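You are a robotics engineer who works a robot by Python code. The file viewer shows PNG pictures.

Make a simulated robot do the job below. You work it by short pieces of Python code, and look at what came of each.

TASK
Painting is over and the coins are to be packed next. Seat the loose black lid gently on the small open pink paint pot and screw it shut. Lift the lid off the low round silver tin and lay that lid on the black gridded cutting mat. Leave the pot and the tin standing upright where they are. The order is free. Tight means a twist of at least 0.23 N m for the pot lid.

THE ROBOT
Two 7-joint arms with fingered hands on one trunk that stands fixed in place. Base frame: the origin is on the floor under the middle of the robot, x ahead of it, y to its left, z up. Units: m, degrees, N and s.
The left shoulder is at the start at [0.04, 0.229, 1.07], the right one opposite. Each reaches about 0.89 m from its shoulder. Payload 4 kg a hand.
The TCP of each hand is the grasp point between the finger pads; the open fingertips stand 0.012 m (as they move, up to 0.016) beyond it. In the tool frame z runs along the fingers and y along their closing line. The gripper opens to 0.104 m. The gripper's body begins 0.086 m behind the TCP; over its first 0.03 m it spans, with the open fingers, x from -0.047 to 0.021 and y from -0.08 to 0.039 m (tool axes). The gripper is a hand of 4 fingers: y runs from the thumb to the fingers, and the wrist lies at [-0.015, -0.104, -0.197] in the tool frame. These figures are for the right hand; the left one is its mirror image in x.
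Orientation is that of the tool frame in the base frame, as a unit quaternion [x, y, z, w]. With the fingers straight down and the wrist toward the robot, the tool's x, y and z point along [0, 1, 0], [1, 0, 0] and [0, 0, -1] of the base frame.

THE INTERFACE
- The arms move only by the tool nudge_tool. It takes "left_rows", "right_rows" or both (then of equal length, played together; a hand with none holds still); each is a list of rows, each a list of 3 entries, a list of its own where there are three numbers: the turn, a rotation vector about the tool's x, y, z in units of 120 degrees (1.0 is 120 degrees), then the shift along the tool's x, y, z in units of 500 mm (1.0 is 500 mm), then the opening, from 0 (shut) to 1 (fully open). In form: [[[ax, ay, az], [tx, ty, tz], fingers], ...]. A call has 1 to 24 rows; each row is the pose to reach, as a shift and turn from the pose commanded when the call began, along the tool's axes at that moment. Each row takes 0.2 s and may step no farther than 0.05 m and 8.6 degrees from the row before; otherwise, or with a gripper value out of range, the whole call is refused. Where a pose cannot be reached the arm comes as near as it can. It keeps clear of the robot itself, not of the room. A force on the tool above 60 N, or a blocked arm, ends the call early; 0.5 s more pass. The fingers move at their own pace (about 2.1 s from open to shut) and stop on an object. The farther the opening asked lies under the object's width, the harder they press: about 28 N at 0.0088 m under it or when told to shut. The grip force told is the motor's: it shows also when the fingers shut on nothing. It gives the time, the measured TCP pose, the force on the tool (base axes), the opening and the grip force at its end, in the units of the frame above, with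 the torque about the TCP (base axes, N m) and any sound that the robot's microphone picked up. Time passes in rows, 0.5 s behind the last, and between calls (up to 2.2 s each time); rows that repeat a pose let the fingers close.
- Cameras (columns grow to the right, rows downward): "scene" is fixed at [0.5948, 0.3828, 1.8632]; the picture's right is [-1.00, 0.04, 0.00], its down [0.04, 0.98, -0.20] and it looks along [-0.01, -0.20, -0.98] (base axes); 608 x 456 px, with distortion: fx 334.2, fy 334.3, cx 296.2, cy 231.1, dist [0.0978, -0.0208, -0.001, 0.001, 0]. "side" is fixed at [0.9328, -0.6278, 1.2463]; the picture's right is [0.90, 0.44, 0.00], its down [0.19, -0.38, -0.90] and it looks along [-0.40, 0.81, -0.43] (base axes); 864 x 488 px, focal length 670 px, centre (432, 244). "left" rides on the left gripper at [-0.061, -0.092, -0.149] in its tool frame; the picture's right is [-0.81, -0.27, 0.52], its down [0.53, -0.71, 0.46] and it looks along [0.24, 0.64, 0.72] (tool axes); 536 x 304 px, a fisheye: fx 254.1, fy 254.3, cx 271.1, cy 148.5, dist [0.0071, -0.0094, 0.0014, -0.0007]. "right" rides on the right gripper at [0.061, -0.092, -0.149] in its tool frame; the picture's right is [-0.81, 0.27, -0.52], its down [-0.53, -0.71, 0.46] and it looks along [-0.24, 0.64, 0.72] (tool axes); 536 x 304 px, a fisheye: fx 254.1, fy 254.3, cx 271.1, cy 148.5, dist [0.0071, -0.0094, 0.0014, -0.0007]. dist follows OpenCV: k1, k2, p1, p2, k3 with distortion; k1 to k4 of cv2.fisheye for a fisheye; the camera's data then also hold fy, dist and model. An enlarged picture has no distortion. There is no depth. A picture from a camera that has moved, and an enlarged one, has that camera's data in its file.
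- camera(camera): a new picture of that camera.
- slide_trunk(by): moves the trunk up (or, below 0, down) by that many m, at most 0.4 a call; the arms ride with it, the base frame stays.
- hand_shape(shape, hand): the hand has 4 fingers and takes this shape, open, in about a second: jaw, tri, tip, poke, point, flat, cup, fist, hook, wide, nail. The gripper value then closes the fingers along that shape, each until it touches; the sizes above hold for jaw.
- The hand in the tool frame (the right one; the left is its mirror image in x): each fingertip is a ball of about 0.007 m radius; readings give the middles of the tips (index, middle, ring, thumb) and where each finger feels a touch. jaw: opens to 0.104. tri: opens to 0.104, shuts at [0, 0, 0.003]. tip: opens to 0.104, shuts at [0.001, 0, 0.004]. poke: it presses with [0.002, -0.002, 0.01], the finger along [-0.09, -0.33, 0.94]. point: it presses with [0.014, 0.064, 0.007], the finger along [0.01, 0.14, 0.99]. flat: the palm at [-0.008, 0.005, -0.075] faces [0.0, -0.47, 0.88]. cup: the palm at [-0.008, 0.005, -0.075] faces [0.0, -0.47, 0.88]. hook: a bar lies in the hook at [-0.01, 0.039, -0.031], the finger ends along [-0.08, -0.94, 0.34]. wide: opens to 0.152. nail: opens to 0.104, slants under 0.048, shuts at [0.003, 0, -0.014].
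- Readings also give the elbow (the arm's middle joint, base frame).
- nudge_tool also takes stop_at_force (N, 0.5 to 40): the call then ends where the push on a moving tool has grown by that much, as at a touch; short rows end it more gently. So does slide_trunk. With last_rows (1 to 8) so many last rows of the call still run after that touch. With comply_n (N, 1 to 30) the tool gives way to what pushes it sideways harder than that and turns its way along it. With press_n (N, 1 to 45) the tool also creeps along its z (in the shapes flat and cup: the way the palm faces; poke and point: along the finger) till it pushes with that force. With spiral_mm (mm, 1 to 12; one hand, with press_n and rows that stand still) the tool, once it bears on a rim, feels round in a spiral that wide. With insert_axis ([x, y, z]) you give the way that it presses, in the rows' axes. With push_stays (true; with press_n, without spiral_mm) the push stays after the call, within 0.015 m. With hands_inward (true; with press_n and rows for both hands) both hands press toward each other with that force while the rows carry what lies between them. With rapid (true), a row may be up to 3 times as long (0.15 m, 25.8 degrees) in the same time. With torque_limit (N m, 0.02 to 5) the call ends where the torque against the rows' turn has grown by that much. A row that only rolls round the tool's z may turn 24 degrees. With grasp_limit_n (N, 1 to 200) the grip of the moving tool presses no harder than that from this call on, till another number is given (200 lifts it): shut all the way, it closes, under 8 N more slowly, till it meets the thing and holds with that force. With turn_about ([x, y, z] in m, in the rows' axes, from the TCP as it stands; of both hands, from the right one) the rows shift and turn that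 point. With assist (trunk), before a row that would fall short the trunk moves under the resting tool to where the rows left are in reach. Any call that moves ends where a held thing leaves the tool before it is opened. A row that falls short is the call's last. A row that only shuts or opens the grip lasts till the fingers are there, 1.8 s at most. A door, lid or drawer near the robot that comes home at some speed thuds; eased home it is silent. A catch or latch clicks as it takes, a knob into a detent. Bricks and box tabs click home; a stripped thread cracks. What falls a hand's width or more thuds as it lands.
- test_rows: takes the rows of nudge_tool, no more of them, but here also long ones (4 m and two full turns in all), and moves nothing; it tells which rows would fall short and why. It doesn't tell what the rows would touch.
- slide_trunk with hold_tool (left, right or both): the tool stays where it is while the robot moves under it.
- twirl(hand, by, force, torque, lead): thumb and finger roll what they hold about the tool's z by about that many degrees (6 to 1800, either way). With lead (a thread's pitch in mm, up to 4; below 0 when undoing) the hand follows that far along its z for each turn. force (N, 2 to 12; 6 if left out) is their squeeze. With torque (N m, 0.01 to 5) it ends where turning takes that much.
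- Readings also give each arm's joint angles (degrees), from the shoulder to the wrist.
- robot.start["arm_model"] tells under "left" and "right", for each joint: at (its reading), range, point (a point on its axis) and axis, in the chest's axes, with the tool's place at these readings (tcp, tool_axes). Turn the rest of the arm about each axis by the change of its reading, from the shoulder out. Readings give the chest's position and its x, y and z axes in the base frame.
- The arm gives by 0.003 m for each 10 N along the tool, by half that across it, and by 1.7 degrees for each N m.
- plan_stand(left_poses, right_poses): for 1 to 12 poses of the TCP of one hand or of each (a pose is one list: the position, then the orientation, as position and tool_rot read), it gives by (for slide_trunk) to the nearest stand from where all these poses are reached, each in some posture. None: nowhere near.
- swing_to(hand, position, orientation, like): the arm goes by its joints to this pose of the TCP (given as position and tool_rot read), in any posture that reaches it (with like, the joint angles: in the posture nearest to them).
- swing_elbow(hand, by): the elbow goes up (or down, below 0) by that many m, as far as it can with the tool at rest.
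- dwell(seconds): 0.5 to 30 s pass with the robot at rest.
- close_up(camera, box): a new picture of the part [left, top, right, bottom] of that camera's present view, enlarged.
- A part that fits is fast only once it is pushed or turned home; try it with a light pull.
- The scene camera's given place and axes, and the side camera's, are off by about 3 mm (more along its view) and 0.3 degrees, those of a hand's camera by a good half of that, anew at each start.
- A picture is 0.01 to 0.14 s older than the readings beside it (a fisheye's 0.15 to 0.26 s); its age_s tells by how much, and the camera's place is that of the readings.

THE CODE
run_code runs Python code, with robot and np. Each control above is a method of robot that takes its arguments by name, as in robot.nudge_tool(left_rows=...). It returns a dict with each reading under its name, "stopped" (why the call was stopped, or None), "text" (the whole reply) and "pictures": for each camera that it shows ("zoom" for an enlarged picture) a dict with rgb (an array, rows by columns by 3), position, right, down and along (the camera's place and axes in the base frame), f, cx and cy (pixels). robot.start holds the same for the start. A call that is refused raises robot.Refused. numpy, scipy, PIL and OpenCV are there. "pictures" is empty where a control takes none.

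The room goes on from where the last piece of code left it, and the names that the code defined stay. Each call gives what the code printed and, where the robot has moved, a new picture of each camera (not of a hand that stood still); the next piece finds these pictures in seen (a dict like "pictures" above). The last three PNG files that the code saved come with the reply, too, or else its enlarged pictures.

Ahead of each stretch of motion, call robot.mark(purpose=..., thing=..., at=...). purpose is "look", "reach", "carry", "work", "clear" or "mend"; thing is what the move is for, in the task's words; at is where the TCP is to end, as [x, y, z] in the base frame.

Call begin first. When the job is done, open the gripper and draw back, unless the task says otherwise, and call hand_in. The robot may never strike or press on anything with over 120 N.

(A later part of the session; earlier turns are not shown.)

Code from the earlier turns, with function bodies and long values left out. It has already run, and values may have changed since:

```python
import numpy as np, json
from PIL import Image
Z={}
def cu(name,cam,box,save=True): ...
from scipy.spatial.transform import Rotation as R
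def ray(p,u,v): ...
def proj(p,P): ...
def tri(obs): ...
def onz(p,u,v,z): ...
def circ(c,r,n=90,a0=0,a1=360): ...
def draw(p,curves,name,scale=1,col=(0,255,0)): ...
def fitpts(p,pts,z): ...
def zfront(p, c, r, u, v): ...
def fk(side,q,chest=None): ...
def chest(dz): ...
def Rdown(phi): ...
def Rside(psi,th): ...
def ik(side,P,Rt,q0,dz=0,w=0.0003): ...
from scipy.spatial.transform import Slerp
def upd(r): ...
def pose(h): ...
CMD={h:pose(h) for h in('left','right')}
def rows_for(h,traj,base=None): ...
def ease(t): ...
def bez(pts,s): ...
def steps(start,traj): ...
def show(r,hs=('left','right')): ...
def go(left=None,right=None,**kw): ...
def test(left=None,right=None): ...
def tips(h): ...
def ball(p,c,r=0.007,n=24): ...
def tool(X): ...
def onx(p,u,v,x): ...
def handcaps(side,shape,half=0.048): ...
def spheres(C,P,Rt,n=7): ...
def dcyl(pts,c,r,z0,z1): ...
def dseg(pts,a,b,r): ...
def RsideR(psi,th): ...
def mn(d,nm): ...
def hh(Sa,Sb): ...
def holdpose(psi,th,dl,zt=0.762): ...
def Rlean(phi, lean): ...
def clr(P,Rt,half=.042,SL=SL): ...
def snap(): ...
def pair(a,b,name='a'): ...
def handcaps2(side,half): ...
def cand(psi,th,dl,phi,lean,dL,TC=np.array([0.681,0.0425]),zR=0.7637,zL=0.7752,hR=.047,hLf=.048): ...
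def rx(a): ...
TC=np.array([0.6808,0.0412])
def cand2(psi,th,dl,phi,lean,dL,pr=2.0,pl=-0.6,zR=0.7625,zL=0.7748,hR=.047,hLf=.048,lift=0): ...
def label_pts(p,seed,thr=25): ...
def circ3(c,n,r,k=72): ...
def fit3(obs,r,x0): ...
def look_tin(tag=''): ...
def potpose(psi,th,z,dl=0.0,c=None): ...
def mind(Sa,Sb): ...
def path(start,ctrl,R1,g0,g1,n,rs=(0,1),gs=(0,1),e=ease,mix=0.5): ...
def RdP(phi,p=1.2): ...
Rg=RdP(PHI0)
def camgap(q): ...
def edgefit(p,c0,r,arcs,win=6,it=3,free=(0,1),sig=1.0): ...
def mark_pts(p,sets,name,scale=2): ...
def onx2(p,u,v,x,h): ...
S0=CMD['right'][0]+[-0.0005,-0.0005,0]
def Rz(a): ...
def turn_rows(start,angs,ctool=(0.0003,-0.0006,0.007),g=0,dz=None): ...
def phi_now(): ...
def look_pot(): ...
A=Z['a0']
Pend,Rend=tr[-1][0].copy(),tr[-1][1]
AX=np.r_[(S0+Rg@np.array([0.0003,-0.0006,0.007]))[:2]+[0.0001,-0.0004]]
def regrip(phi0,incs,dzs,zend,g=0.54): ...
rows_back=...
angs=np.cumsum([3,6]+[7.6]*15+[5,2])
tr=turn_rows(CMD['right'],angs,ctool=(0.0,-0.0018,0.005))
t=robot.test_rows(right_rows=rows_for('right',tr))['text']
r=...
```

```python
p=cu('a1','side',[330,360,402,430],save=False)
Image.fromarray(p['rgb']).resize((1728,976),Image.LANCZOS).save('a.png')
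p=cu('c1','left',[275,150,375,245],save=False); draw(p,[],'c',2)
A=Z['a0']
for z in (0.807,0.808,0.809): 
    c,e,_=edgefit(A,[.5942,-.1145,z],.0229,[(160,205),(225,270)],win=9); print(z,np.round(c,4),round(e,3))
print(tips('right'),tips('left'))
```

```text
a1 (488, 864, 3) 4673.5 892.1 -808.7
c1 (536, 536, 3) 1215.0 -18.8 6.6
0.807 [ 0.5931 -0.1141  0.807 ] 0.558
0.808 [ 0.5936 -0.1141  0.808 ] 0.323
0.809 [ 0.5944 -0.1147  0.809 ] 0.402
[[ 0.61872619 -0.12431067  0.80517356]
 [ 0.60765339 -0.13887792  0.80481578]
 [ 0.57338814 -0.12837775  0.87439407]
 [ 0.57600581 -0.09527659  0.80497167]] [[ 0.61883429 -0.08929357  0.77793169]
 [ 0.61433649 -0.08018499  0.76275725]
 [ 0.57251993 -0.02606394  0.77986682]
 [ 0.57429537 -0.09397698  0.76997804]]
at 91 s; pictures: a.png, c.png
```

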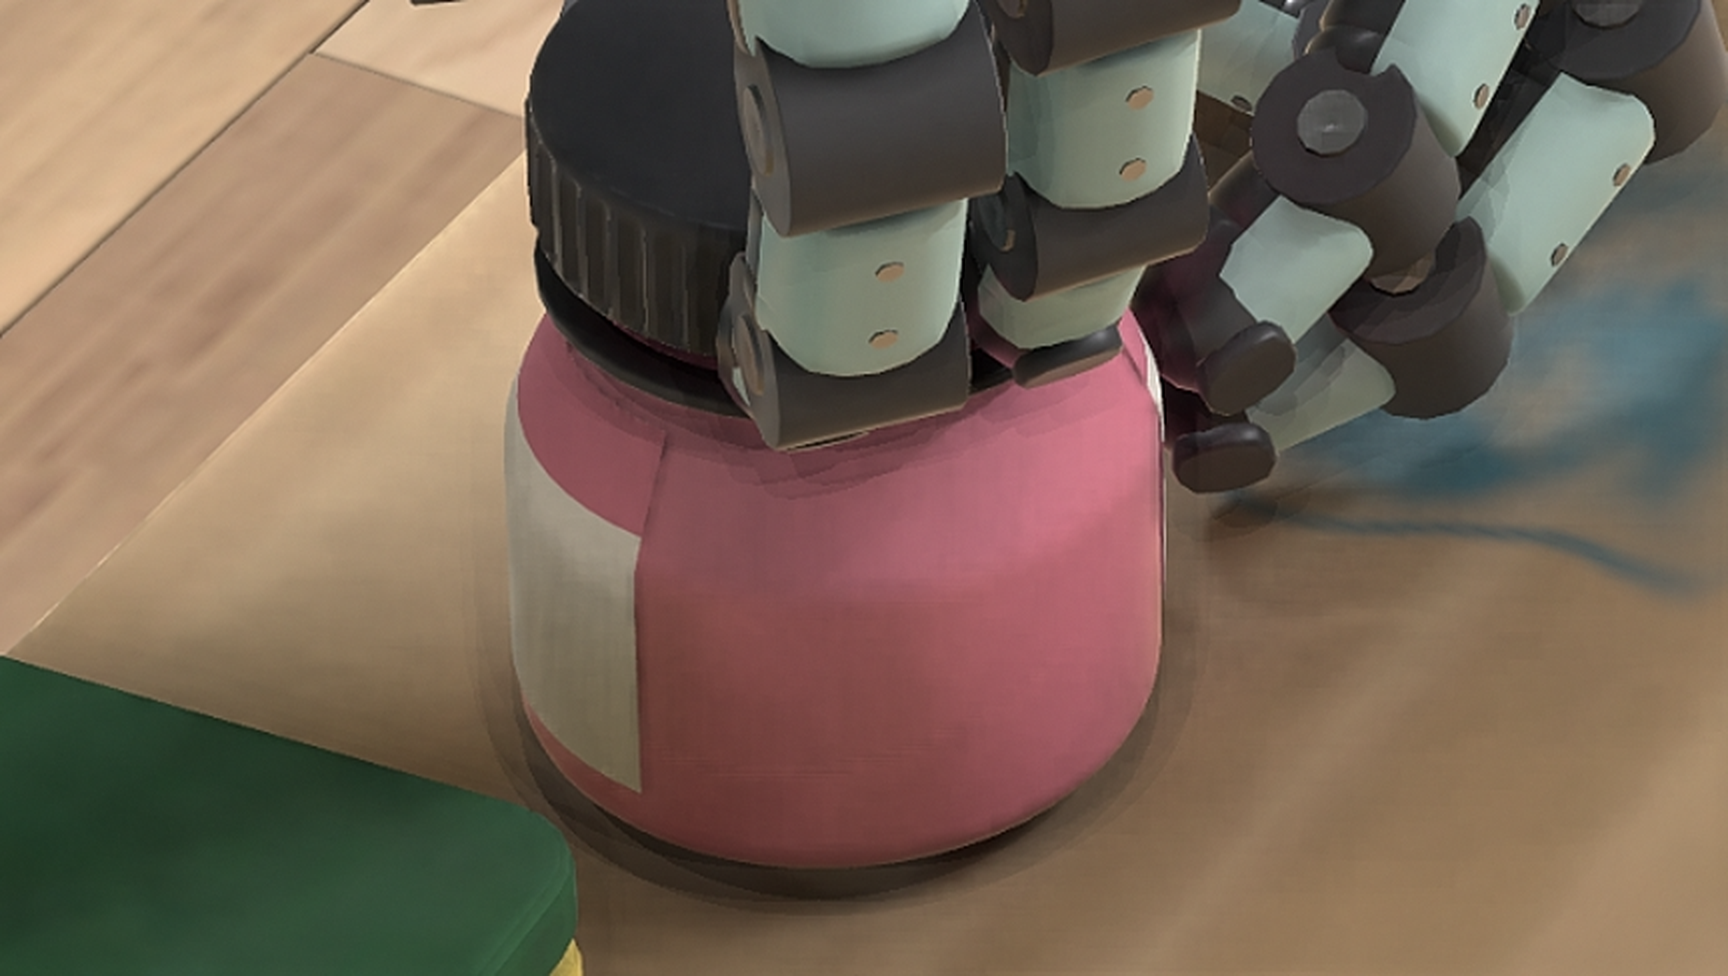

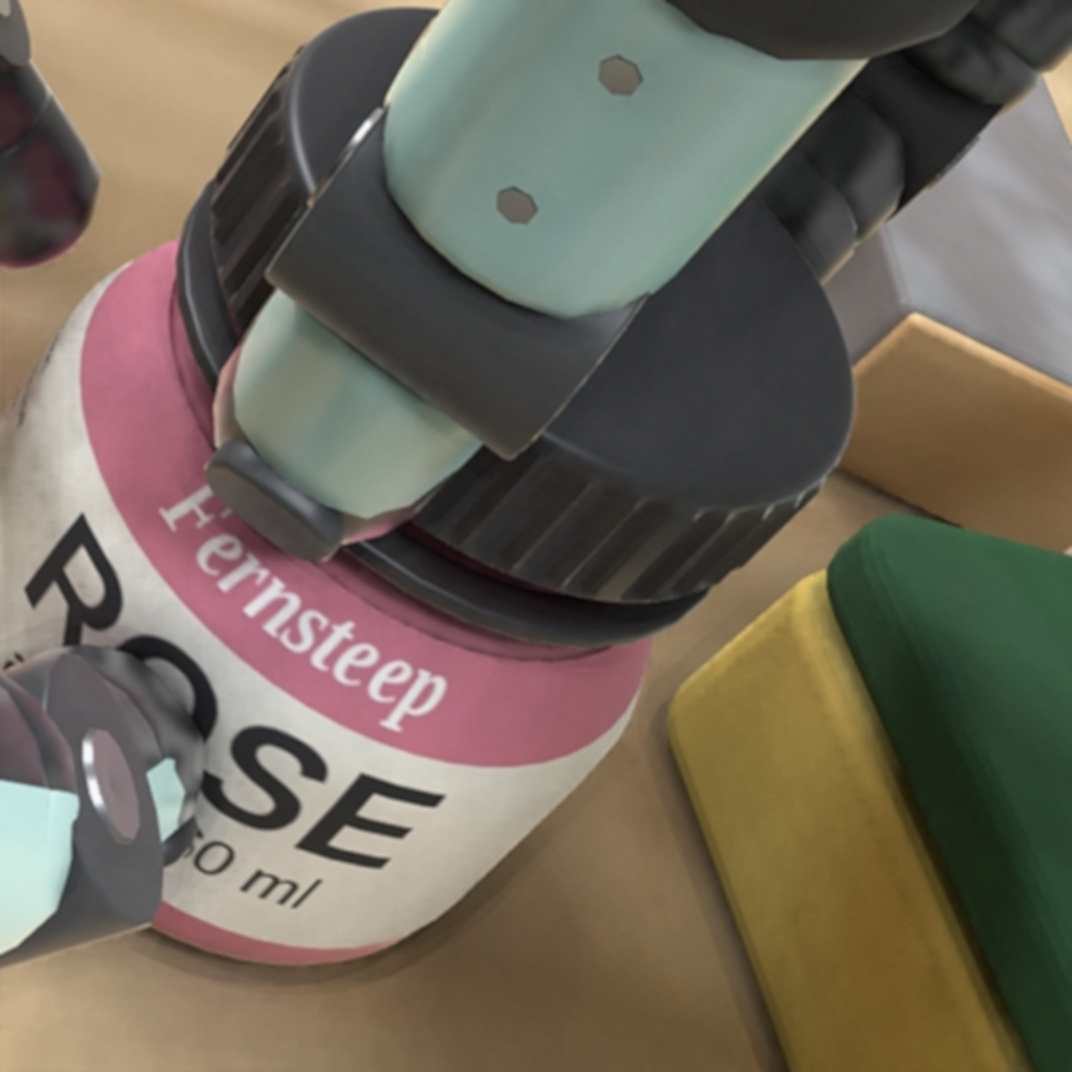

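```python
CMD['left']=pose('left'); CMD['right']=pose('right')
PC=np.array([0.5947,-0.1046,0.805])
def potpose2(psi,th,roll,z,dl,c):
    Rt=Rside(psi,th)@R.from_rotvec([0,0,np.radians(roll)]).as_matrix(); hh_=np.array([np.cos(np.radians(psi)),np.sin(np.radians(psi))]); return np.r_[c[:2]-dl*hh_,z]-Rt@np.array([0,0,.0035]),Rt
PL5,RL5=potpose2(-72,29,3.5,0.7668,-0.001,PC)
CL=handcaps2('left',.031); print({k:np.round(PL5+RL5@CL[k][1],4).tolist() for k in('i3','m3','t3','r1')})
n=9; P0,R0=CMD['right']; c0=P0+R0@np.array([0,-0.001,0.005]); trR=[]
for i in range(1,n+1):
    s=0.45*ease(i/n)+0.55*i/n; a=55*s; lift=0.002*min(1,np.sin(np.pi*i/n)*2.2)
    trR.append((c0+np.array([0.0002,0.0098,0])*s+Rz(a)@(P0-c0)+[0,0,lift],Rz(a)@R0,0))
trL=path(CMD['left'],[PL5],RL5,0.74,0.70,n)
print(steps(CMD['right'],trR))
for (P,Rt,g),(P2,R2,g2) in zip(trR,trL):
    S=spheres(handcaps2('right',.027),P,Rt); S2=spheres(handcaps2('left',g2*.052+.007),P2,R2)
    print(hh(S,S2),'| L-pot',mn(dcyl(S2[0],P,.0265,.75,.805)-S2[1],S2[2]),'| Ltab',mn(S2[0][:,2]-S2[1]-.75,S2[2]))
test(left=trL,right=trR)
```

```text
{'i3': [0.6254, -0.1008, 0.7766], 'm3': [0.624, -0.093, 0.7604], 't3': [0.5649, -0.113, 0.7659], 'r1': [0.6065, -0.051, 0.7611]}
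(np.float64(0.0017), np.float64(7.66))
t3-t2 22.2 | L-pot t3 11.9 | Ltab r1 5.0
t3-t2 21.6 | L-pot t3 11.1 | Ltab r1 4.8
t3-t2 20.7 | L-pot t3 10.3 | Ltab r1 4.4
t3-t2 20.1 | L-pot t3 9.8 | Ltab r1 3.9
t3-t2 19.9 | L-pot t3 9.5 | Ltab r1 3.4
i3-i2 16.6 | L-pot t3 9.7 | Ltab r1 3.0
i3-i2 13.1 | L-pot i3 9.1 | Ltab r1 2.6
i3-i2 10.1 | L-pot i2 7.9 | Ltab r1 2.4
i3-i2 7.3 | L-pot i2 7.1 | Ltab r1 2.3
every row is in reach
left fingertips at the last pose, as now bent (base frame): [[0.615, -0.106, 0.776], [0.611, -0.098, 0.76], [0.569, -0.045, 0.775], [0.573, -0.112, 0.764]]
right fingertips at the last pose, as now bent (base frame): [[0.617, -0.089, 0.804], [0.623, -0.107, 0.804], [0.596, -0.129, 0.873], [0.569, -0.108, 0.804]]
at 91 s; pictures: scene, side
```

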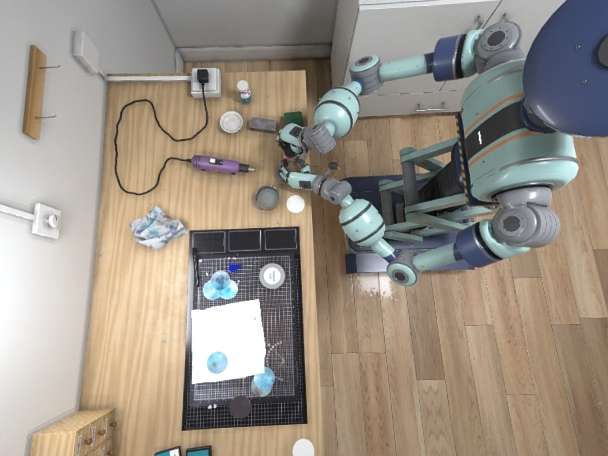

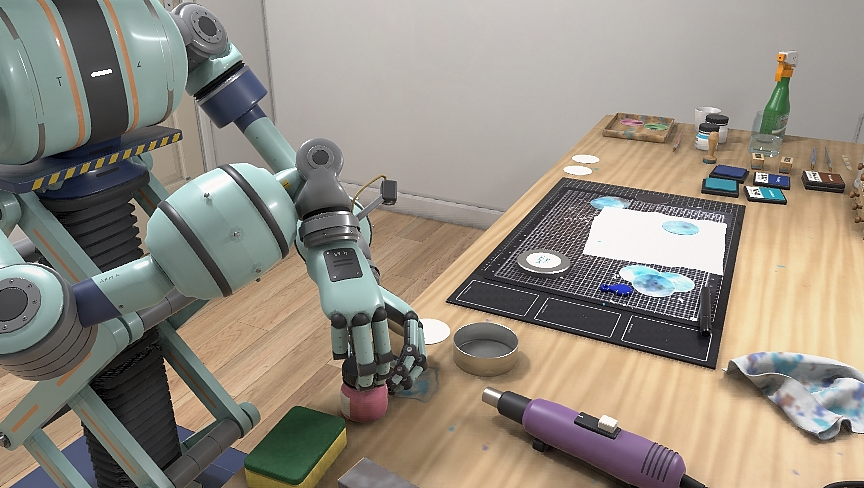

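```python
robot.mark(purpose="mend",thing="pink paint pot (it slid in the holding hand)",at=[0.5947,-0.1046,0.8085])
r=go(left=[(*CMD['left'],0.74)]); show(r)
assert r['left_finger_gap']>0.066
r=go(left=trL,right=trR); show(r); print(tips('left'),phi_now())
p=cu('a0','side',[300,335,444,417],save=False); draw(p,[circ([*PC[:2],.7937],.0235),circ([*PC[:2],.7514],.0255)]+[ball(p,c) for c in tips('left')[[0,1,3]]],'a')
cu('c0','left',[220,120,350,270],save=False); cu('b0','right',[170,130,310,290],save=False)
Image.fromarray(np.hstack([Z['b0']['rgb'],Z['c0']['rgb']])).resize((1608,804)).save('b.png')
```

```text
stopped: None t 93.1
left P [0.5942, -0.0871, 0.7723] q [0.528, 0.683, -0.307, 0.402] F [-0.1, 0.2, -0.1] M [0.02, -0.01, 0.01] gap 0.0779 grip 0.0
   tips [[-0.0085, 0.0456, 0.0038], [0.0084, 0.0456, 0.0041], [0.025, -0.007, -0.0551], [0.0002, -0.0467, 0.0029]] j [31.5, 14.8, -49.5, 98.2, 8.2, -43.1, 97.6]
right P [0.5969, -0.1137, 0.8077] q [0.917, 0.399, 0.007, 0.008] F [0.5, -0.4, 0.6] M [0.01, -0.03, 0.0] gap 0.0366 grip 15.2
   tips [[0.0079, 0.0227, 0.0039], [-0.0082, 0.0242, 0.0045], [-0.025, -0.005, -0.0662], [0.0006, -0.0295, 0.0027]] j [57.6, 17.0, -56.9, 95.3, 16.5, -116.2, 88.2]
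{'left_mean force': [-0.73, 0.96, 0.14], 'right_mean force': [0.42, -0.86, -0.08], 'right_touch': [[0.006, 0.0177, 0.003], [-0.009, 0.0196, 0.0049], None, [-0.0013, -0.0251, 0.002]], "left joints allow a turn about the tool's z of": [230.0, -70.0]}
stopped: None t 95.5
left P [0.5931, -0.1054, 0.7705] q [0.528, 0.68, -0.284, 0.423] F [0.2, -0.9, 0.1] M [-0.01, 0.03, 0.0] gap 0.0734 grip 0.0
   tips [[-0.01, 0.0437, 0.0042], [0.0097, 0.0443, 0.0039], [0.025, -0.007, -0.0551], [0.0005, -0.0454, 0.0027]] j [29.2, 11.0, -48.7, 96.6, 0.5, -42.0, 98.5]
right P [0.5969, -0.1036, 0.8094] q [0.628, 0.778, 0.013, 0.004] F [-0.2, -0.3, -0.1] M [-0.02, 0.0, 0.0] gap 0.0358 grip 15.6
   tips [[0.008, 0.0229, 0.0034], [-0.0092, 0.0245, 0.0041], [-0.025, -0.005, -0.0662], [0.0002, -0.0303, 0.0031]] j [56.4, 32.1, -56.2, 104.6, 37.3, -81.2, 45.0]
{'right_touch': [[0.0075, 0.0179, 0.0041], [-0.0093, 0.0197, 0.0043], None, [-0.0003, -0.0243, 0.0022]], "left joints allow a turn about the tool's z of": [330.0, -160.0], "right joints allow a turn about the tool's z of": [160.0, -140.0]}
[[ 0.63695592 -0.10136101  0.7798635 ]
 [ 0.63576797 -0.09153658  0.76281623]
 [ 0.56910325 -0.04957642  0.77473012]
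 [ 0.55032492 -0.12019638  0.7660212 ]] 192.17188999952205
a0 (488, 864, 3) 3989.6 789.1 -541.6
c0 (536, 536, 3) 821.4 215.6 95.5
b0 (536, 536, 3) 725.5 376.9 55.8
at 95 s; pictures: scene, right, left, side, a.png, b.png
```

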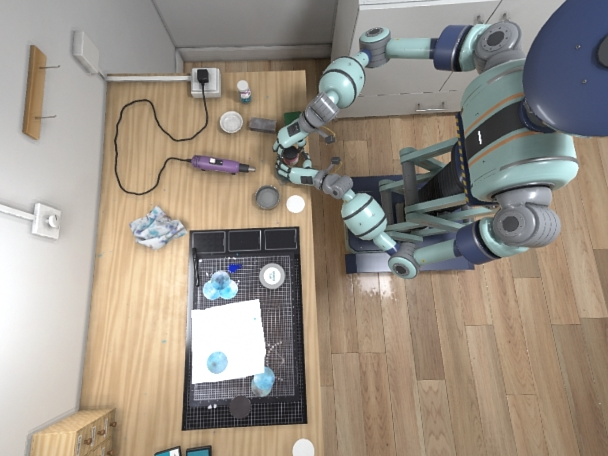

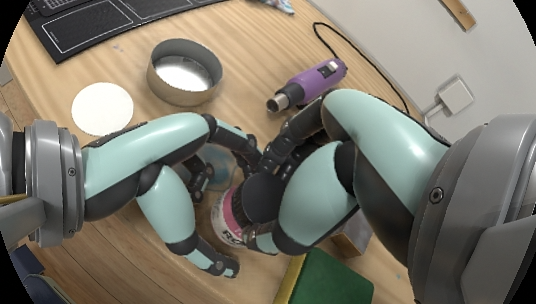

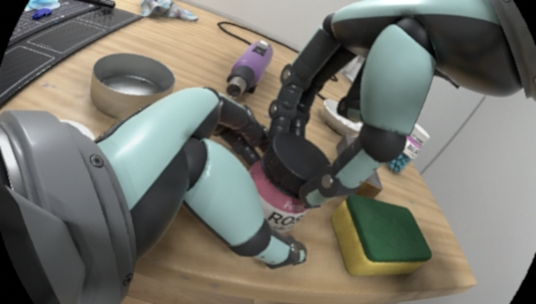

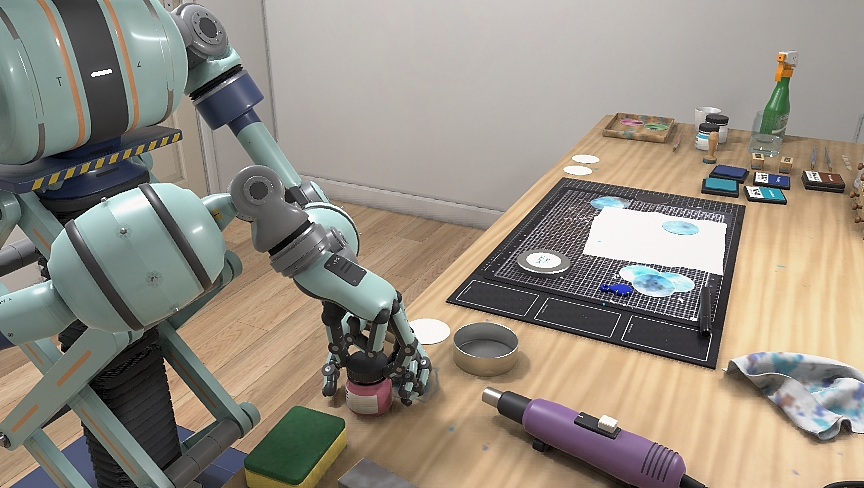

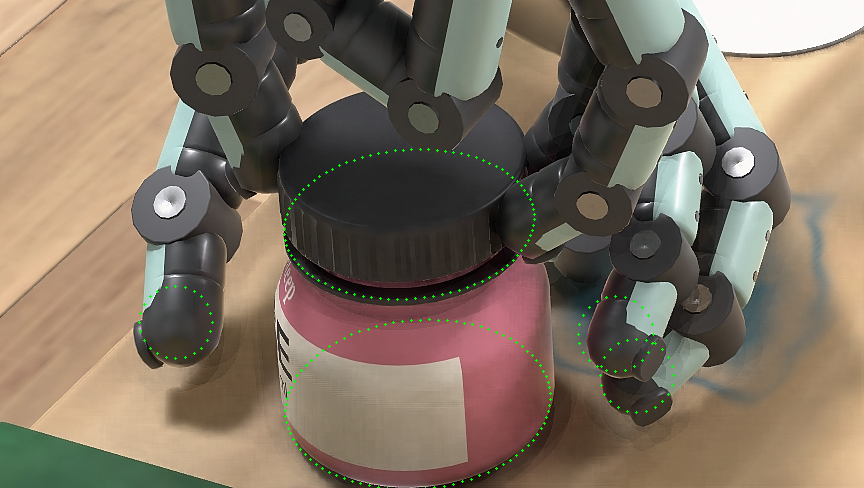

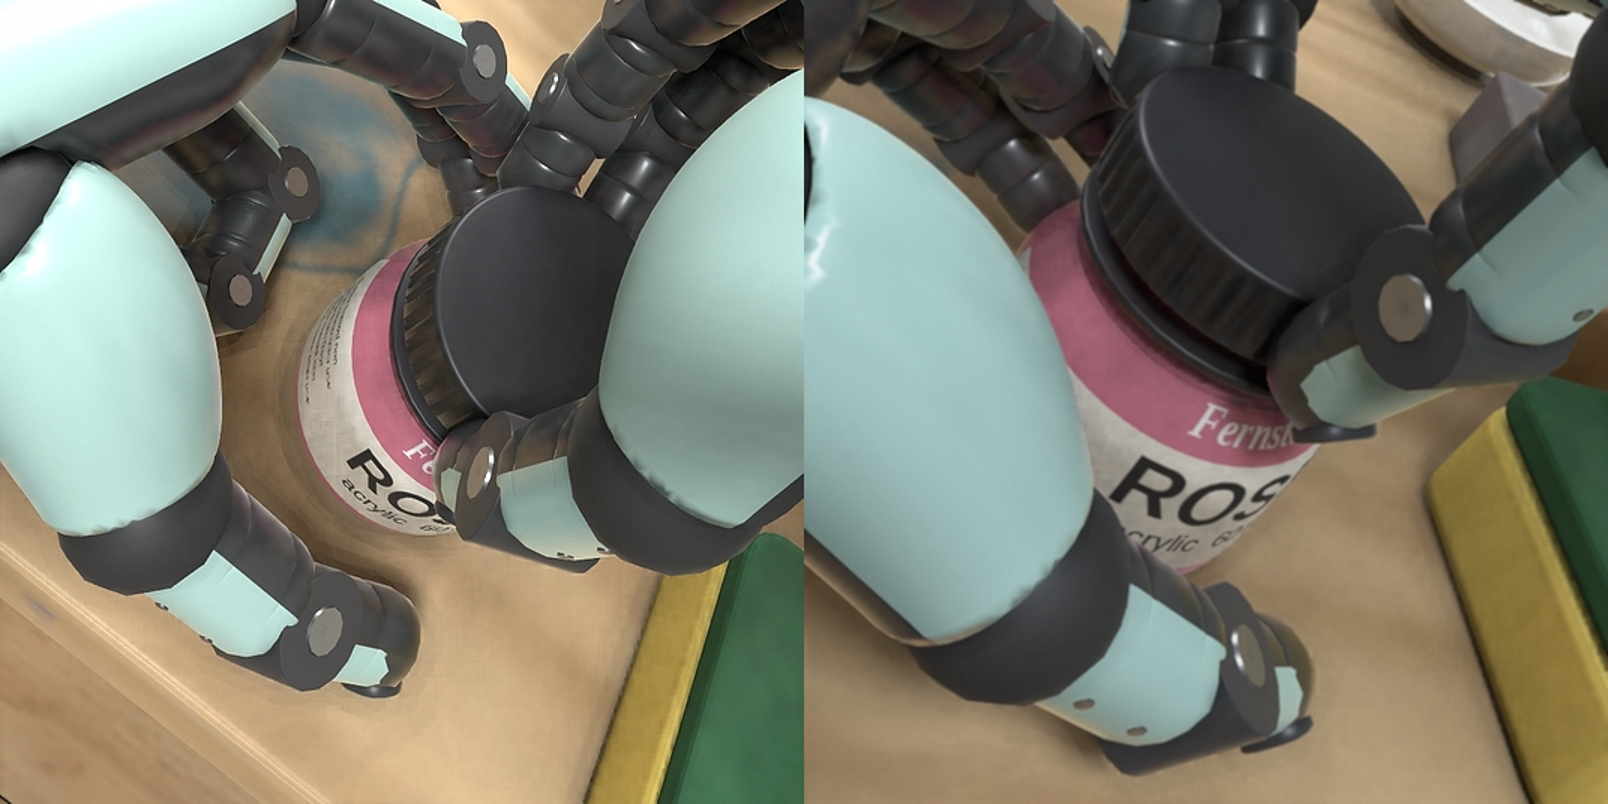

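```python
P0,R0=CMD['right']; Rn=Rdown(192); piv=P0+R0@np.array([0,-0.002,0.035]); P1=piv-Rn@np.array([0,-0.002,0.035])+[-0.0004,-0.0003,-0.0003]
Lp=CMD['left'][0]+[0.0005,0.0008,-0.0007]
r=go(left=[(Lp,RL5,0.66),(Lp,RL5,0.62)],right=[((P0+P1)/2,Slerp([0,1],R.from_matrix([R0,Rn]))(0.5).as_matrix(),0),(P1,Rn,0)])
r=go(left=[(Lp,RL5,0.0)]*3,grasp_limit_n=200); show(r); print(tips('left'))
look_pot()
```

```text
stopped: None t 98.3
left P [0.5946, -0.1041, 0.7679] q [0.527, 0.68, -0.284, 0.423] F [0.8, -0.5, -0.7] M [0.0, 0.04, 0.02] gap 0.0396 grip 28.0
   tips [[-0.0078, 0.0278, 0.0041], [0.0087, 0.0288, 0.0037], [0.025, -0.0062, -0.0642], [0.0, -0.0296, 0.0029]] j [29.2, 11.0, -48.7, 96.3, 0.7, -41.7, 98.4]
right P [0.5971, -0.1026, 0.8084] q [0.627, 0.779, 0.0, -0.004] F [-0.7, -1.3, 0.6] M [0.0, 0.0, 0.01] gap 0.0358 grip 15.2
   tips [[0.0092, 0.0216, 0.004], [-0.0092, 0.0245, 0.0041], [-0.025, -0.005, -0.0662], [0.0002, -0.0303, 0.0031]] j [57.2, 31.3, -56.4, 103.2, 38.6, -82.5, 44.2]
{'left_mean force': [0.09, -0.14, 0.15], 'left_touch': [[-0.008, 0.0239, 0.0024], [0.0091, 0.0254, 0.0023], None, [0.0, -0.0261, 0.0045]], 'right_mean force': [-0.45, 0.01, 0.17], 'right_touch': [[0.0082, 0.0183, 0.0037], [-0.0087, 0.0194, 0.0039], None, [-0.0012, -0.0255, 0.0017]], "left joints allow a turn about the tool's z of": [330.0, -160.0]}
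[[ 0.62301756 -0.10336184  0.77441057]
 [ 0.62243843 -0.09488211  0.76022717]
 [ 0.56878376 -0.040505    0.77651846]
 [ 0.56706564 -0.11489127  0.7647413 ]]
a0 (488, 864, 3) 3989.6 789.1 -541.6
c0 (536, 536, 3) 1154.8 148.4 86.5
b0 (536, 536, 3) 1121.5 372.9 -7.1
at 98 s; pictures: scene, left, side, a0.png, b.png
```

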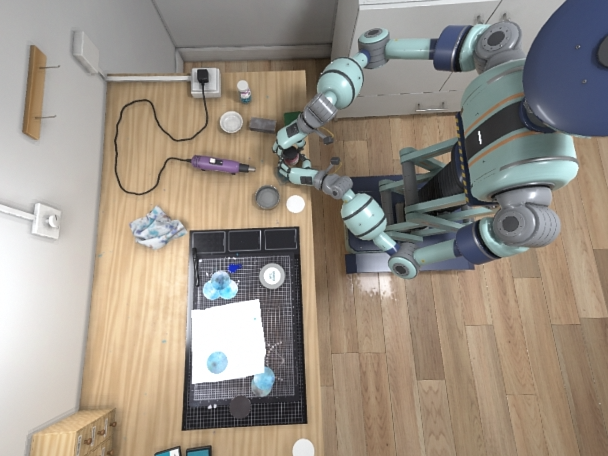

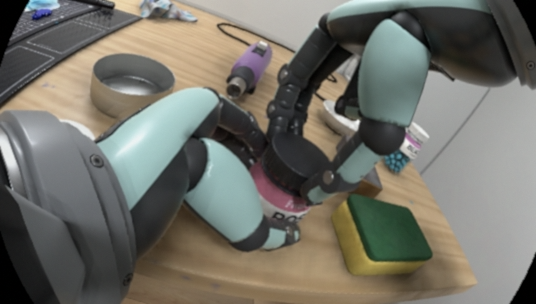

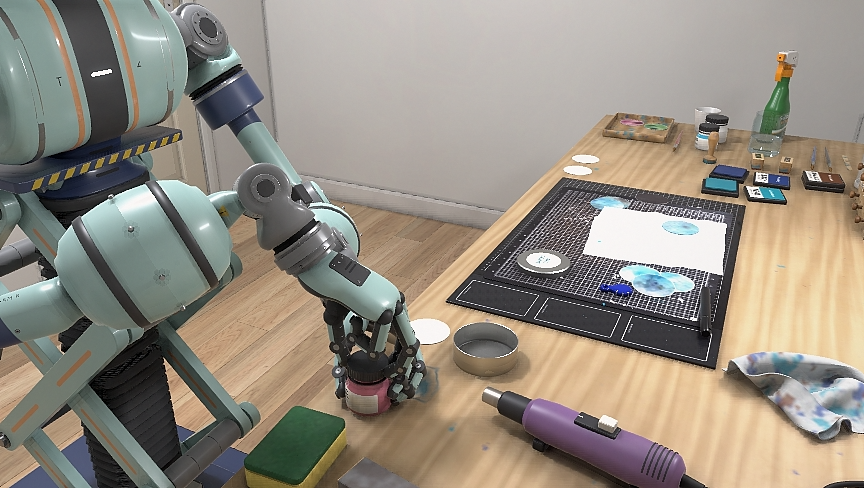

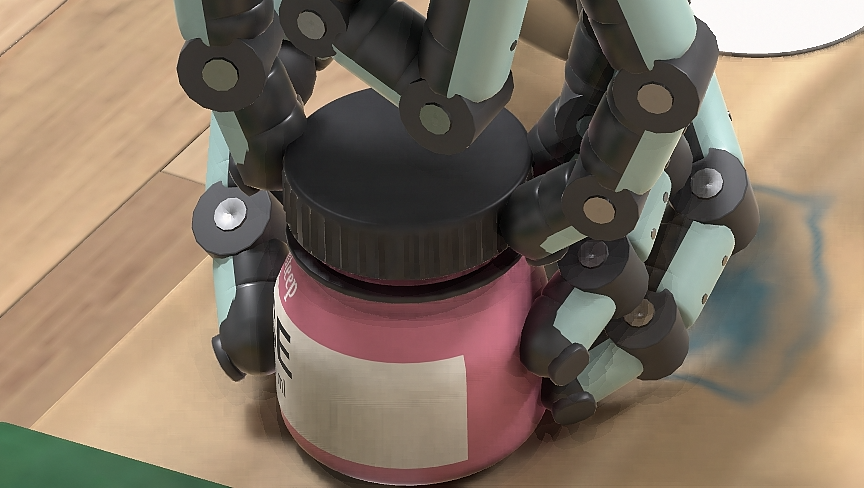

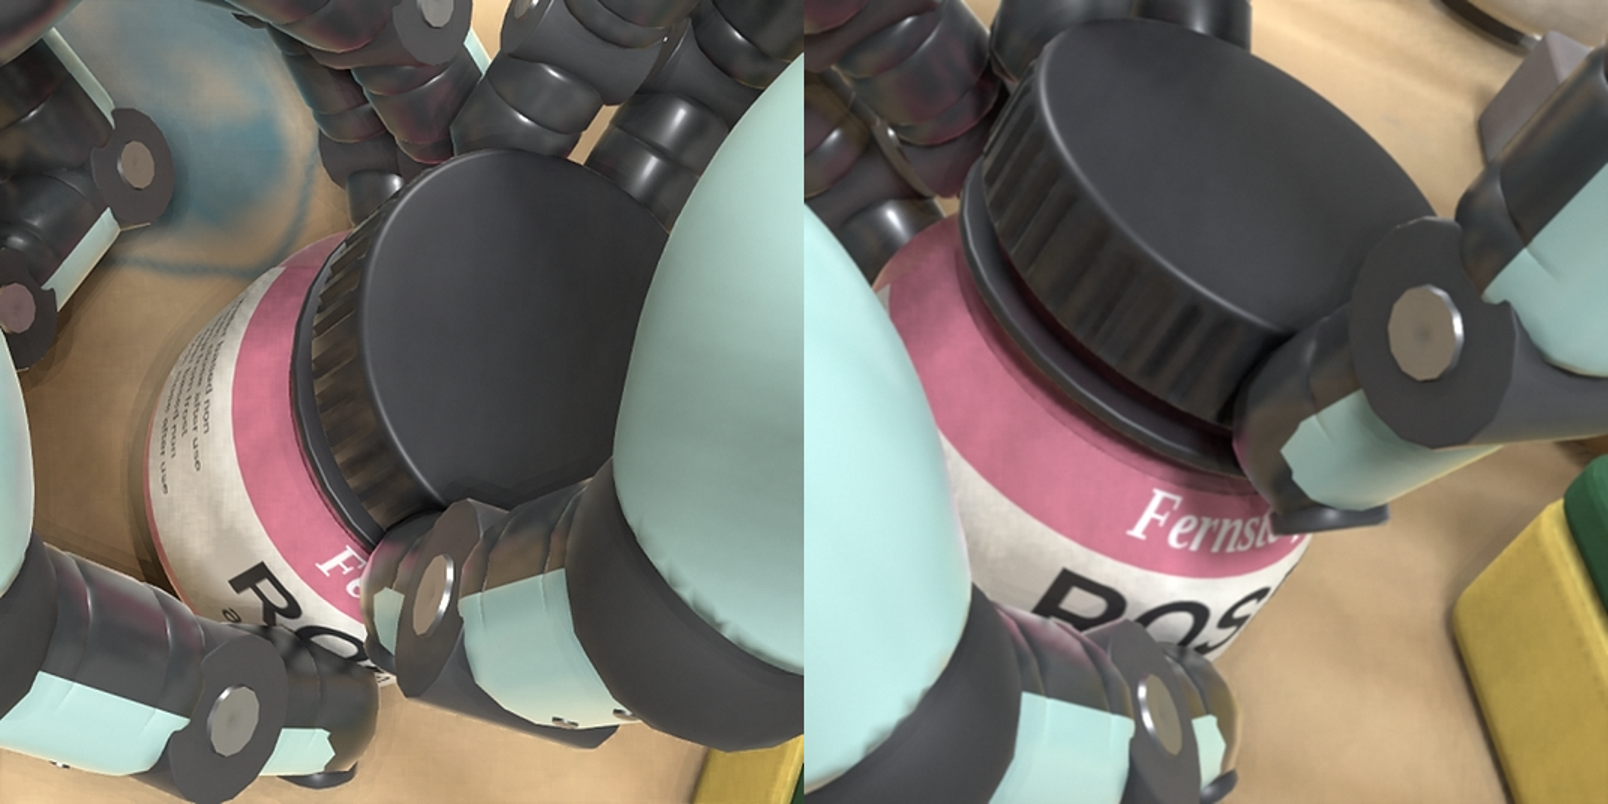

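```python
robot.mark(purpose="work",thing="black lid, screwing it tight on the pink pot",at=[0.5965,-0.1045,0.808])
angs=np.cumsum([2]+[3.2]*14+[2])
tr=turn_rows(CMD['right'],angs,ctool=(0.0,-0.0025,0.005))
r=go(right=tr,press_n=2.0,torque_limit=0.30,grasp_limit_n=200); show(r); print('phi',phi_now())
look_pot()
```

```text
stopped: stopped in row 6 (right hand): the torque grew by the amount asked; the commanded pose is now the measured one t 100.7
left P [0.5939, -0.1052, 0.7671] q [0.533, 0.676, -0.29, 0.418] F [0.4, 0.1, -0.7] M [-0.02, 0.15, -0.26] gap 0.0392 grip 28.0
   tips [[-0.0091, 0.0291, 0.004], [0.0092, 0.0296, 0.0039], [0.0254, -0.004, -0.0659], [0.0006, -0.0304, 0.0029]] j [30.0, 11.6, -49.3, 96.1, 2.6, -41.4, 97.8]
right P [0.5954, -0.1038, 0.8067] q [0.724, 0.69, 0.0, -0.002] F [-1.8, -0.3, 1.1] M [0.04, -0.11, 0.26] gap 0.0326 grip 28.1
   tips [[0.0092, 0.0216, 0.004], [-0.0083, 0.0238, 0.0042], [-0.025, -0.005, -0.0662], [-0.0023, -0.029, 0.0026]] j [56.8, 27.7, -56.7, 103.4, 30.2, -92.0, 58.1]
{'left_touch': [[-0.0091, 0.0243, 0.0034], [0.0088, 0.0258, 0.0038], None, [0.0012, -0.0256, 0.0047]], 'right_touch': [[0.007, 0.0186, 0.0036], [-0.0082, 0.0208, 0.004], None, [-0.0021, -0.0245, 0.0028]], "right joints allow a turn about the tool's z of": [130.0, -150.0], 'stopped in row 6 (right hand)': 'the torque grew by the amount asked; the commanded pose is now the measured one'}
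phi 177.24537568017502
a0 (488, 864, 3) 3989.6 789.1 -541.6
c0 (536, 536, 3) 1154.8 148.4 86.5
b0 (536, 536, 3) 1121.5 372.9 -7.1
at 101 s; pictures: scene, right, side, a0.png, b.png
```

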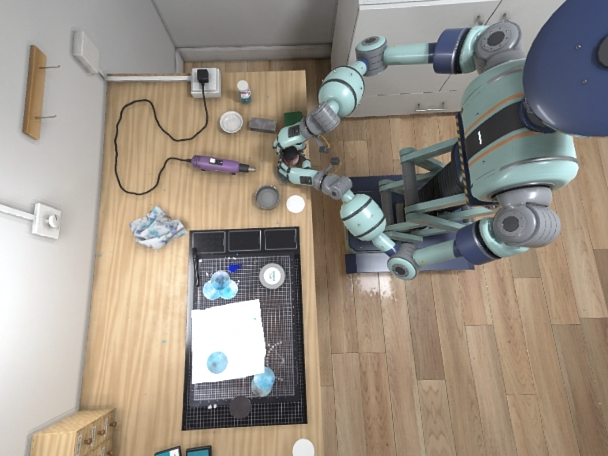

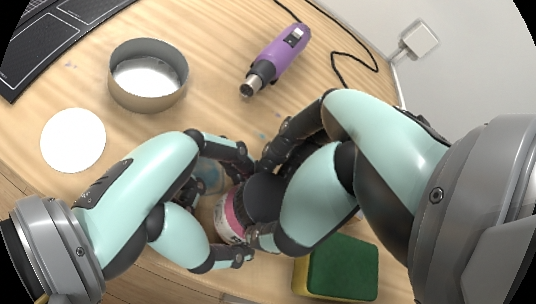

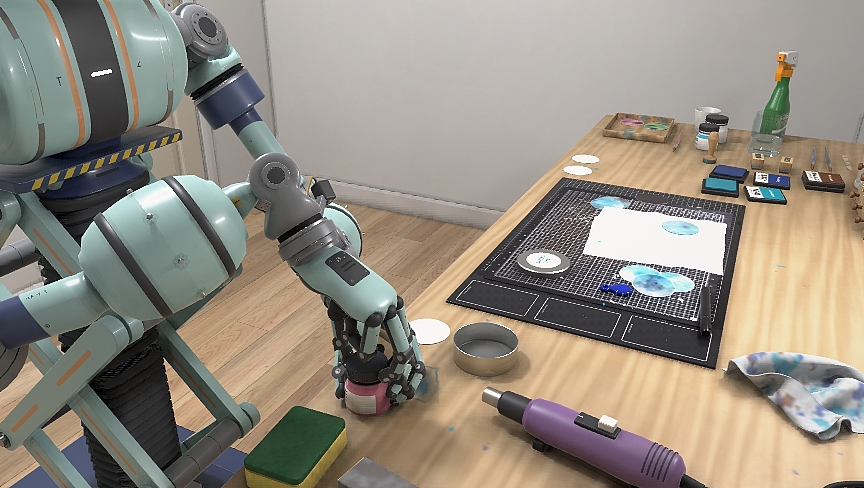

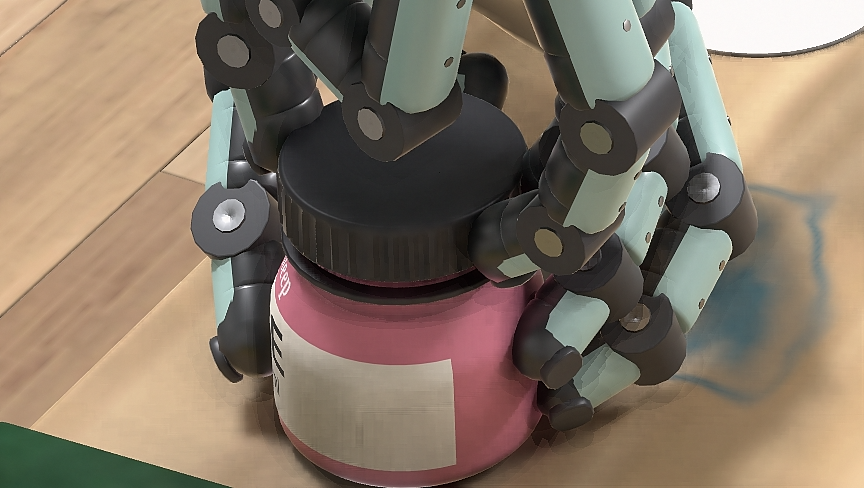

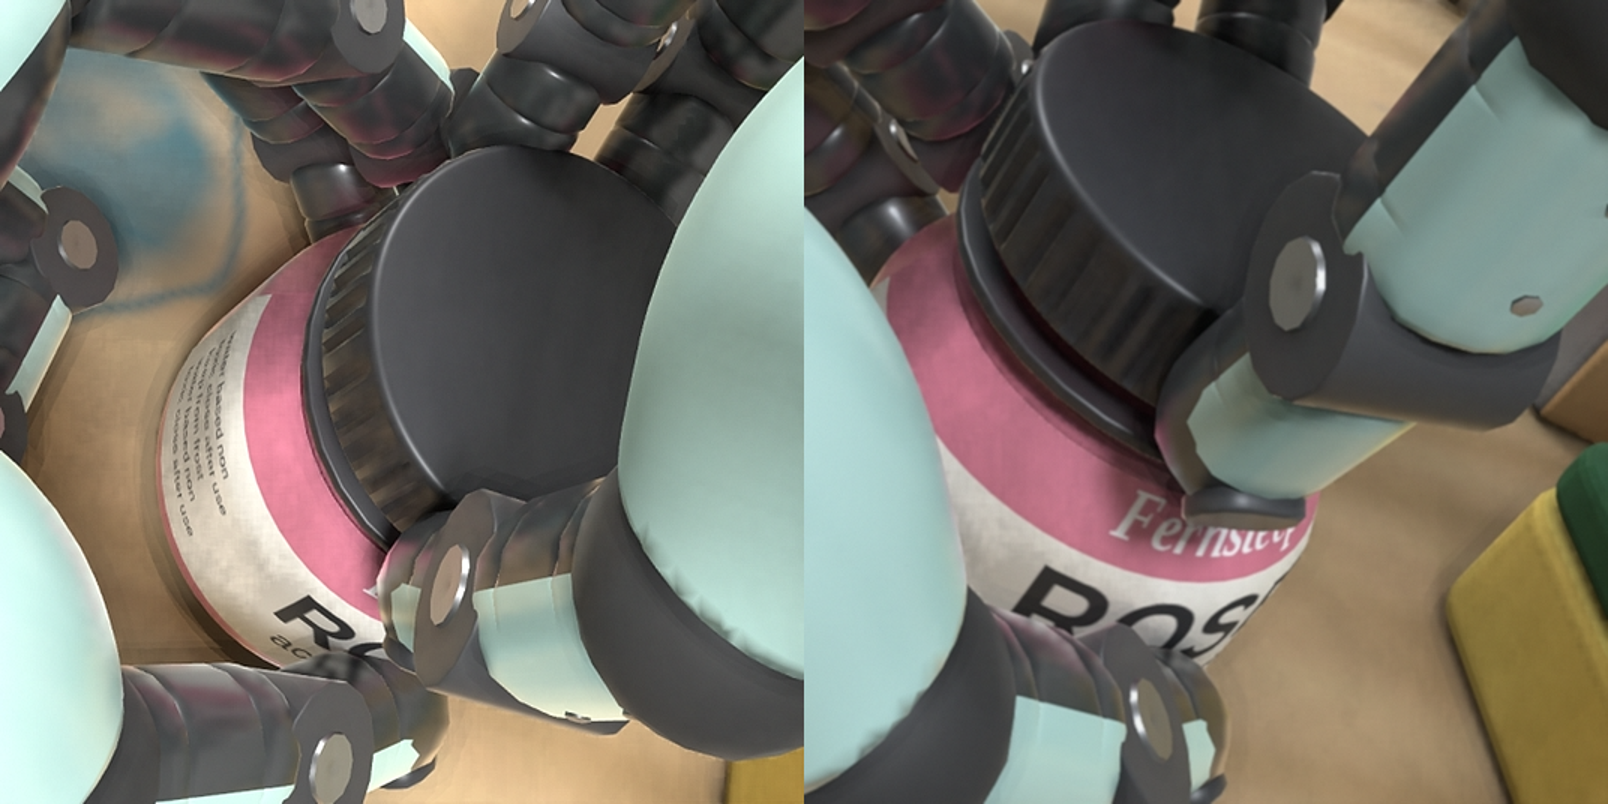

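```python
CMD['right']=pose('right')
before=Z['a0']['rgb'].copy()
tr=turn_rows(CMD['right'],np.arange(1,9)*1.0,ctool=(0.0,-0.0025,0.005))
r=go(right=tr,torque_limit=0.11); show(r); print('phi',phi_now())
cu('a0','side',[300,335,444,417],save=False)
Image.fromarray(np.vstack([before,Z['a0']['rgb']])).save('a.png')
```

```text
stopped: None t 103.7
left P [0.5925, -0.1052, 0.7669] q [0.533, 0.676, -0.29, 0.418] F [-0.2, -1.8, -0.6] M [0.04, 0.07, -0.38] gap 0.0388 grip 28.2
   tips [[-0.0102, 0.0281, 0.0037], [0.0079, 0.0305, 0.0036], [0.0254, -0.004, -0.0659], [0.0, -0.0289, 0.0035]] j [30.1, 11.5, -49.4, 96.0, 2.6, -41.2, 97.7]
right P [0.595, -0.1038, 0.8066] q [0.769, 0.639, 0.002, -0.001] F [0.5, 2.2, 3.2] M [0.0, -0.11, 0.33] gap 0.0326 grip 27.7
   tips [[0.0092, 0.0216, 0.004], [-0.0083, 0.0238, 0.0042], [-0.025, -0.005, -0.0662], [-0.0004, -0.0291, 0.0025]] j [56.6, 25.5, -56.8, 102.8, 26.5, -97.1, 64.6]
{'left_touch': [[-0.0091, 0.0251, 0.0032], [0.0085, 0.0259, 0.004], None, [0.0002, -0.0252, 0.0017]], 'right_touch': [[0.0065, 0.0194, 0.0045], [-0.008, 0.021, 0.0031], None, [0.0, -0.0245, 0.0021]], "right joints allow a turn about the tool's z of": [130.0, -160.0]}
phi 169.44959800293455
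a0 (488, 864, 3) 3989.6 789.1 -541.6
at 104 s; pictures: scene, right, side, a.png
```

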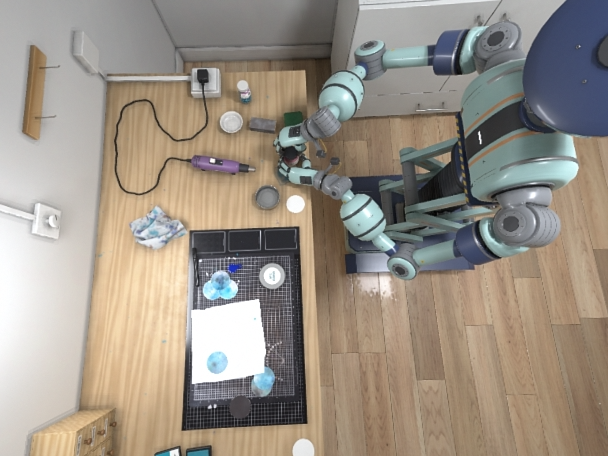

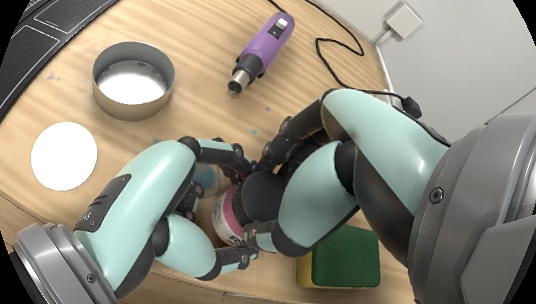

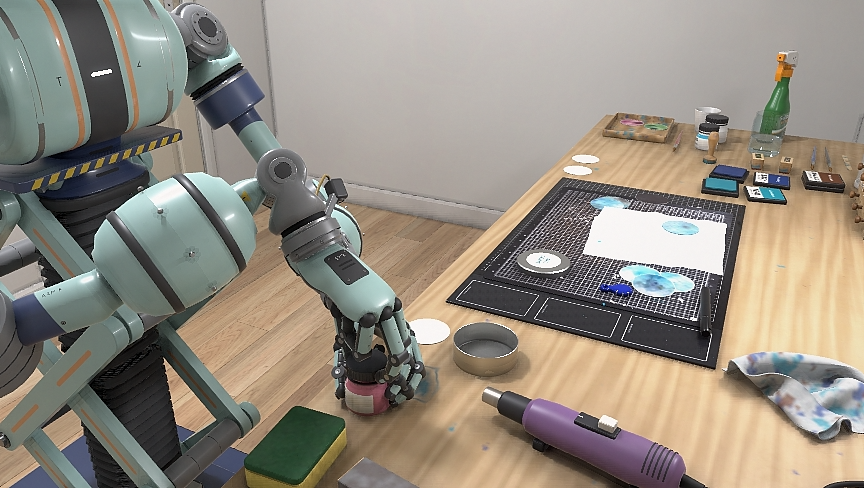

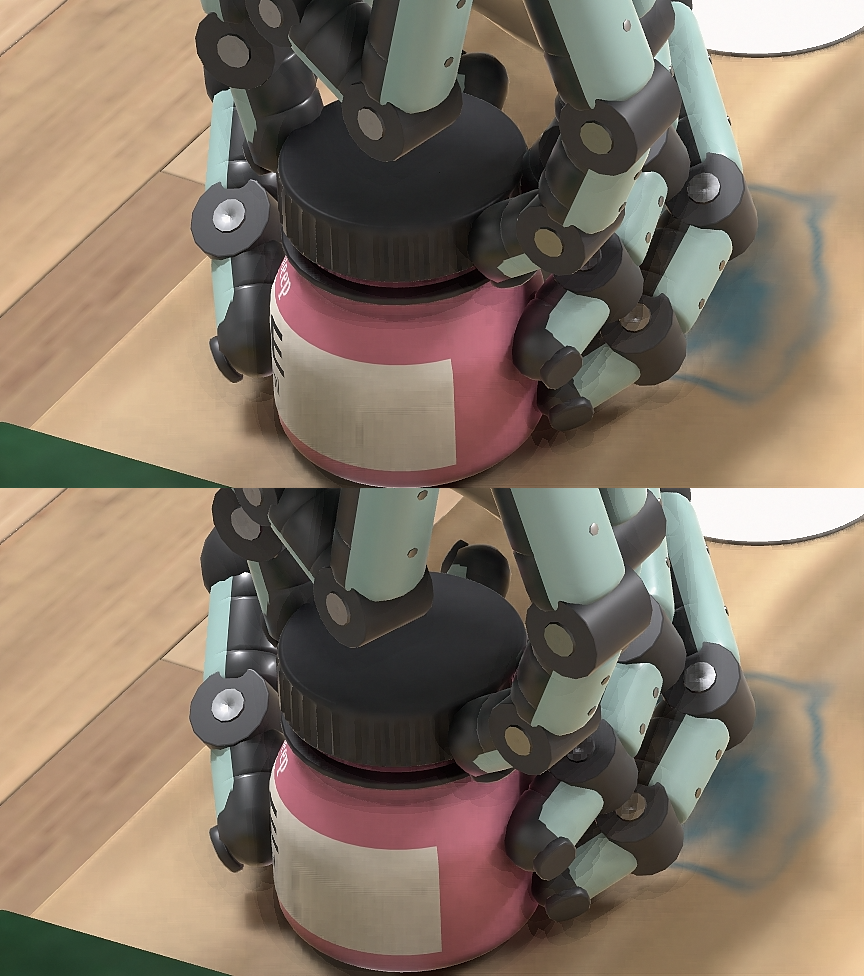

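```python
robot.mark(purpose="clear",thing="pink paint pot and its black lid",at=[0.53,-0.19,0.95])
r=go(right=[(*CMD['right'],0.56)]); show(r,['right'])
assert r['right_finger_gap']>0.05
PLn,RLn=CMD['left']
r=go(left=[(PLn,RLn,0.74)]); show(r,['left'])
assert r['left_finger_gap']>0.066
n=12; P0,R0=CMD['right']
trR=path(CMD['right'],[P0+[0,0,0.10],np.array([0.53,-0.19,0.95])],Rdown(180),0.56,1.0,n,gs=(0.3,0.9))
trL=path(CMD['left'],[PLn-0.09*RLn[:,2],np.array([0.52,0.08,0.87])],RLn,0.74,1.0,n,gs=(0.4,0.9))
for (P,Rt,g),(P2,R2,g2) in zip(trR,trL):
    S=spheres(handcaps2('right',g*.052+.007),P,Rt); S2=spheres(handcaps2('left',g2*.052+.007),P2,R2)
    print(hh(S,S2),'| L-pot',mn(dcyl(S2[0],PC,.0265,.75,.809)-S2[1],S2[2]),'| L-tin',mn(dcyl(S2[0],TC,.0425,.75,.779)-S2[1],S2[2]),'| R-lid',mn(dcyl(S[0],PC,.0233,.75,.809)-S[1],S[2]))
print(steps(CMD['right'],trR),steps(CMD['left'],trL)); test(left=trL,right=trR)
```

```text
stopped: None t 105.4
right P [0.5968, -0.1046, 0.8059] q [0.773, 0.635, 0.0, -0.001] F [-0.3, 0.4, -0.2] M [0.01, -0.02, 0.01] gap 0.0579 grip 0.0
   tips [[0.009, 0.036, 0.0043], [-0.0091, 0.036, 0.0044], [-0.0256, -0.0076, -0.0558], [0.0003, -0.0363, 0.0025]] j [56.6, 25.4, -56.8, 102.7, 26.3, -97.6, 65.1]
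{'left_mean force': [-0.38, -1.01, 0.0], 'left_touch': [[-0.0076, 0.0236, 0.0028], [0.0084, 0.0238, 0.002], None, [-0.002, -0.0265, 0.0004]], 'right_mean force': [0.26, 1.02, 1.12], "right joints allow a turn about the tool's z of": [130.0, -160.0]}
stopped: None t 107.0
left P [0.5941, -0.1055, 0.7687] q [0.53, 0.679, -0.287, 0.42] F [-0.6, 0.0, -0.7] M [0.02, 0.04, 0.0] gap 0.0798 grip 0.0
   tips [[-0.0086, 0.0453, 0.0038], [0.0096, 0.0462, 0.0038], [0.0252, -0.007, -0.0566], [0.0003, -0.0478, 0.0031]] j [29.6, 11.2, -49.0, 96.2, 1.6, -41.6, 98.1]
{'left_mean force': [0.03, 0.08, -0.08], 'right_mean force': [-0.29, 0.02, 0.04], "left joints allow a turn about the tool's z of": [260.0, -50.0]}
t3-t2 12.9 | L-pot t3 10.5 | L-tin r1 43.8 | R-lid t3 4.3
t3-t2 21.7 | L-pot i3 12.1 | L-tin r1 43.1 | R-lid t3 7.3
t3-t2 35.8 | L-pot i3 15.1 | L-tin m1 43.2 | R-lid m3 18.5
t3-t2 54.2 | L-pot i3 23.7 | L-tin m1 39.9 | R-lid m3 35.3
t3-t3 76.3 | L-pot i3 39.1 | L-tin m2 40.3 | R-lid i3 54.7
t3-t3 103.1 | L-pot i3 61.9 | L-tin m3 43.3 | R-lid i3 73.9
t3-t3 134.3 | L-pot i3 88.1 | L-tin m3 50.4 | R-lid i3 91.7
t3-t3 167.4 | L-pot i3 114.8 | L-tin m3 63.8 | R-lid i3 107.5
t3-t3 198.9 | L-pot i3 139.1 | L-tin m3 79.3 | R-lid i3 121.0
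t3-t3 225.0 | L-pot i3 158.6 | L-tin m3 93.2 | R-lid i3 131.6
t3-t3 242.4 | L-pot i3 171.3 | L-tin m3 102.6 | R-lid i3 138.5
t3-t3 248.9 | L-pot i3 175.5 | L-tin m3 106.2 | R-lid i3 140.7
(np.float64(0.0236), np.float64(1.14)) (np.float64(0.0294), np.float64(0.0))
every row is in reach
left fingertips at the last pose, as now bent (base frame): [[0.566, 0.083, 0.878], [0.565, 0.092, 0.862], [0.497, 0.135, 0.874], [0.476, 0.063, 0.865]]
right fingertips at the last pose, as now bent (base frame): [[0.567, -0.181, 0.946], [0.567, -0.199, 0.946], [0.523, -0.215, 1.005], [0.494, -0.189, 0.947]]
at 107 s; pictures: scene, right, left, side
```

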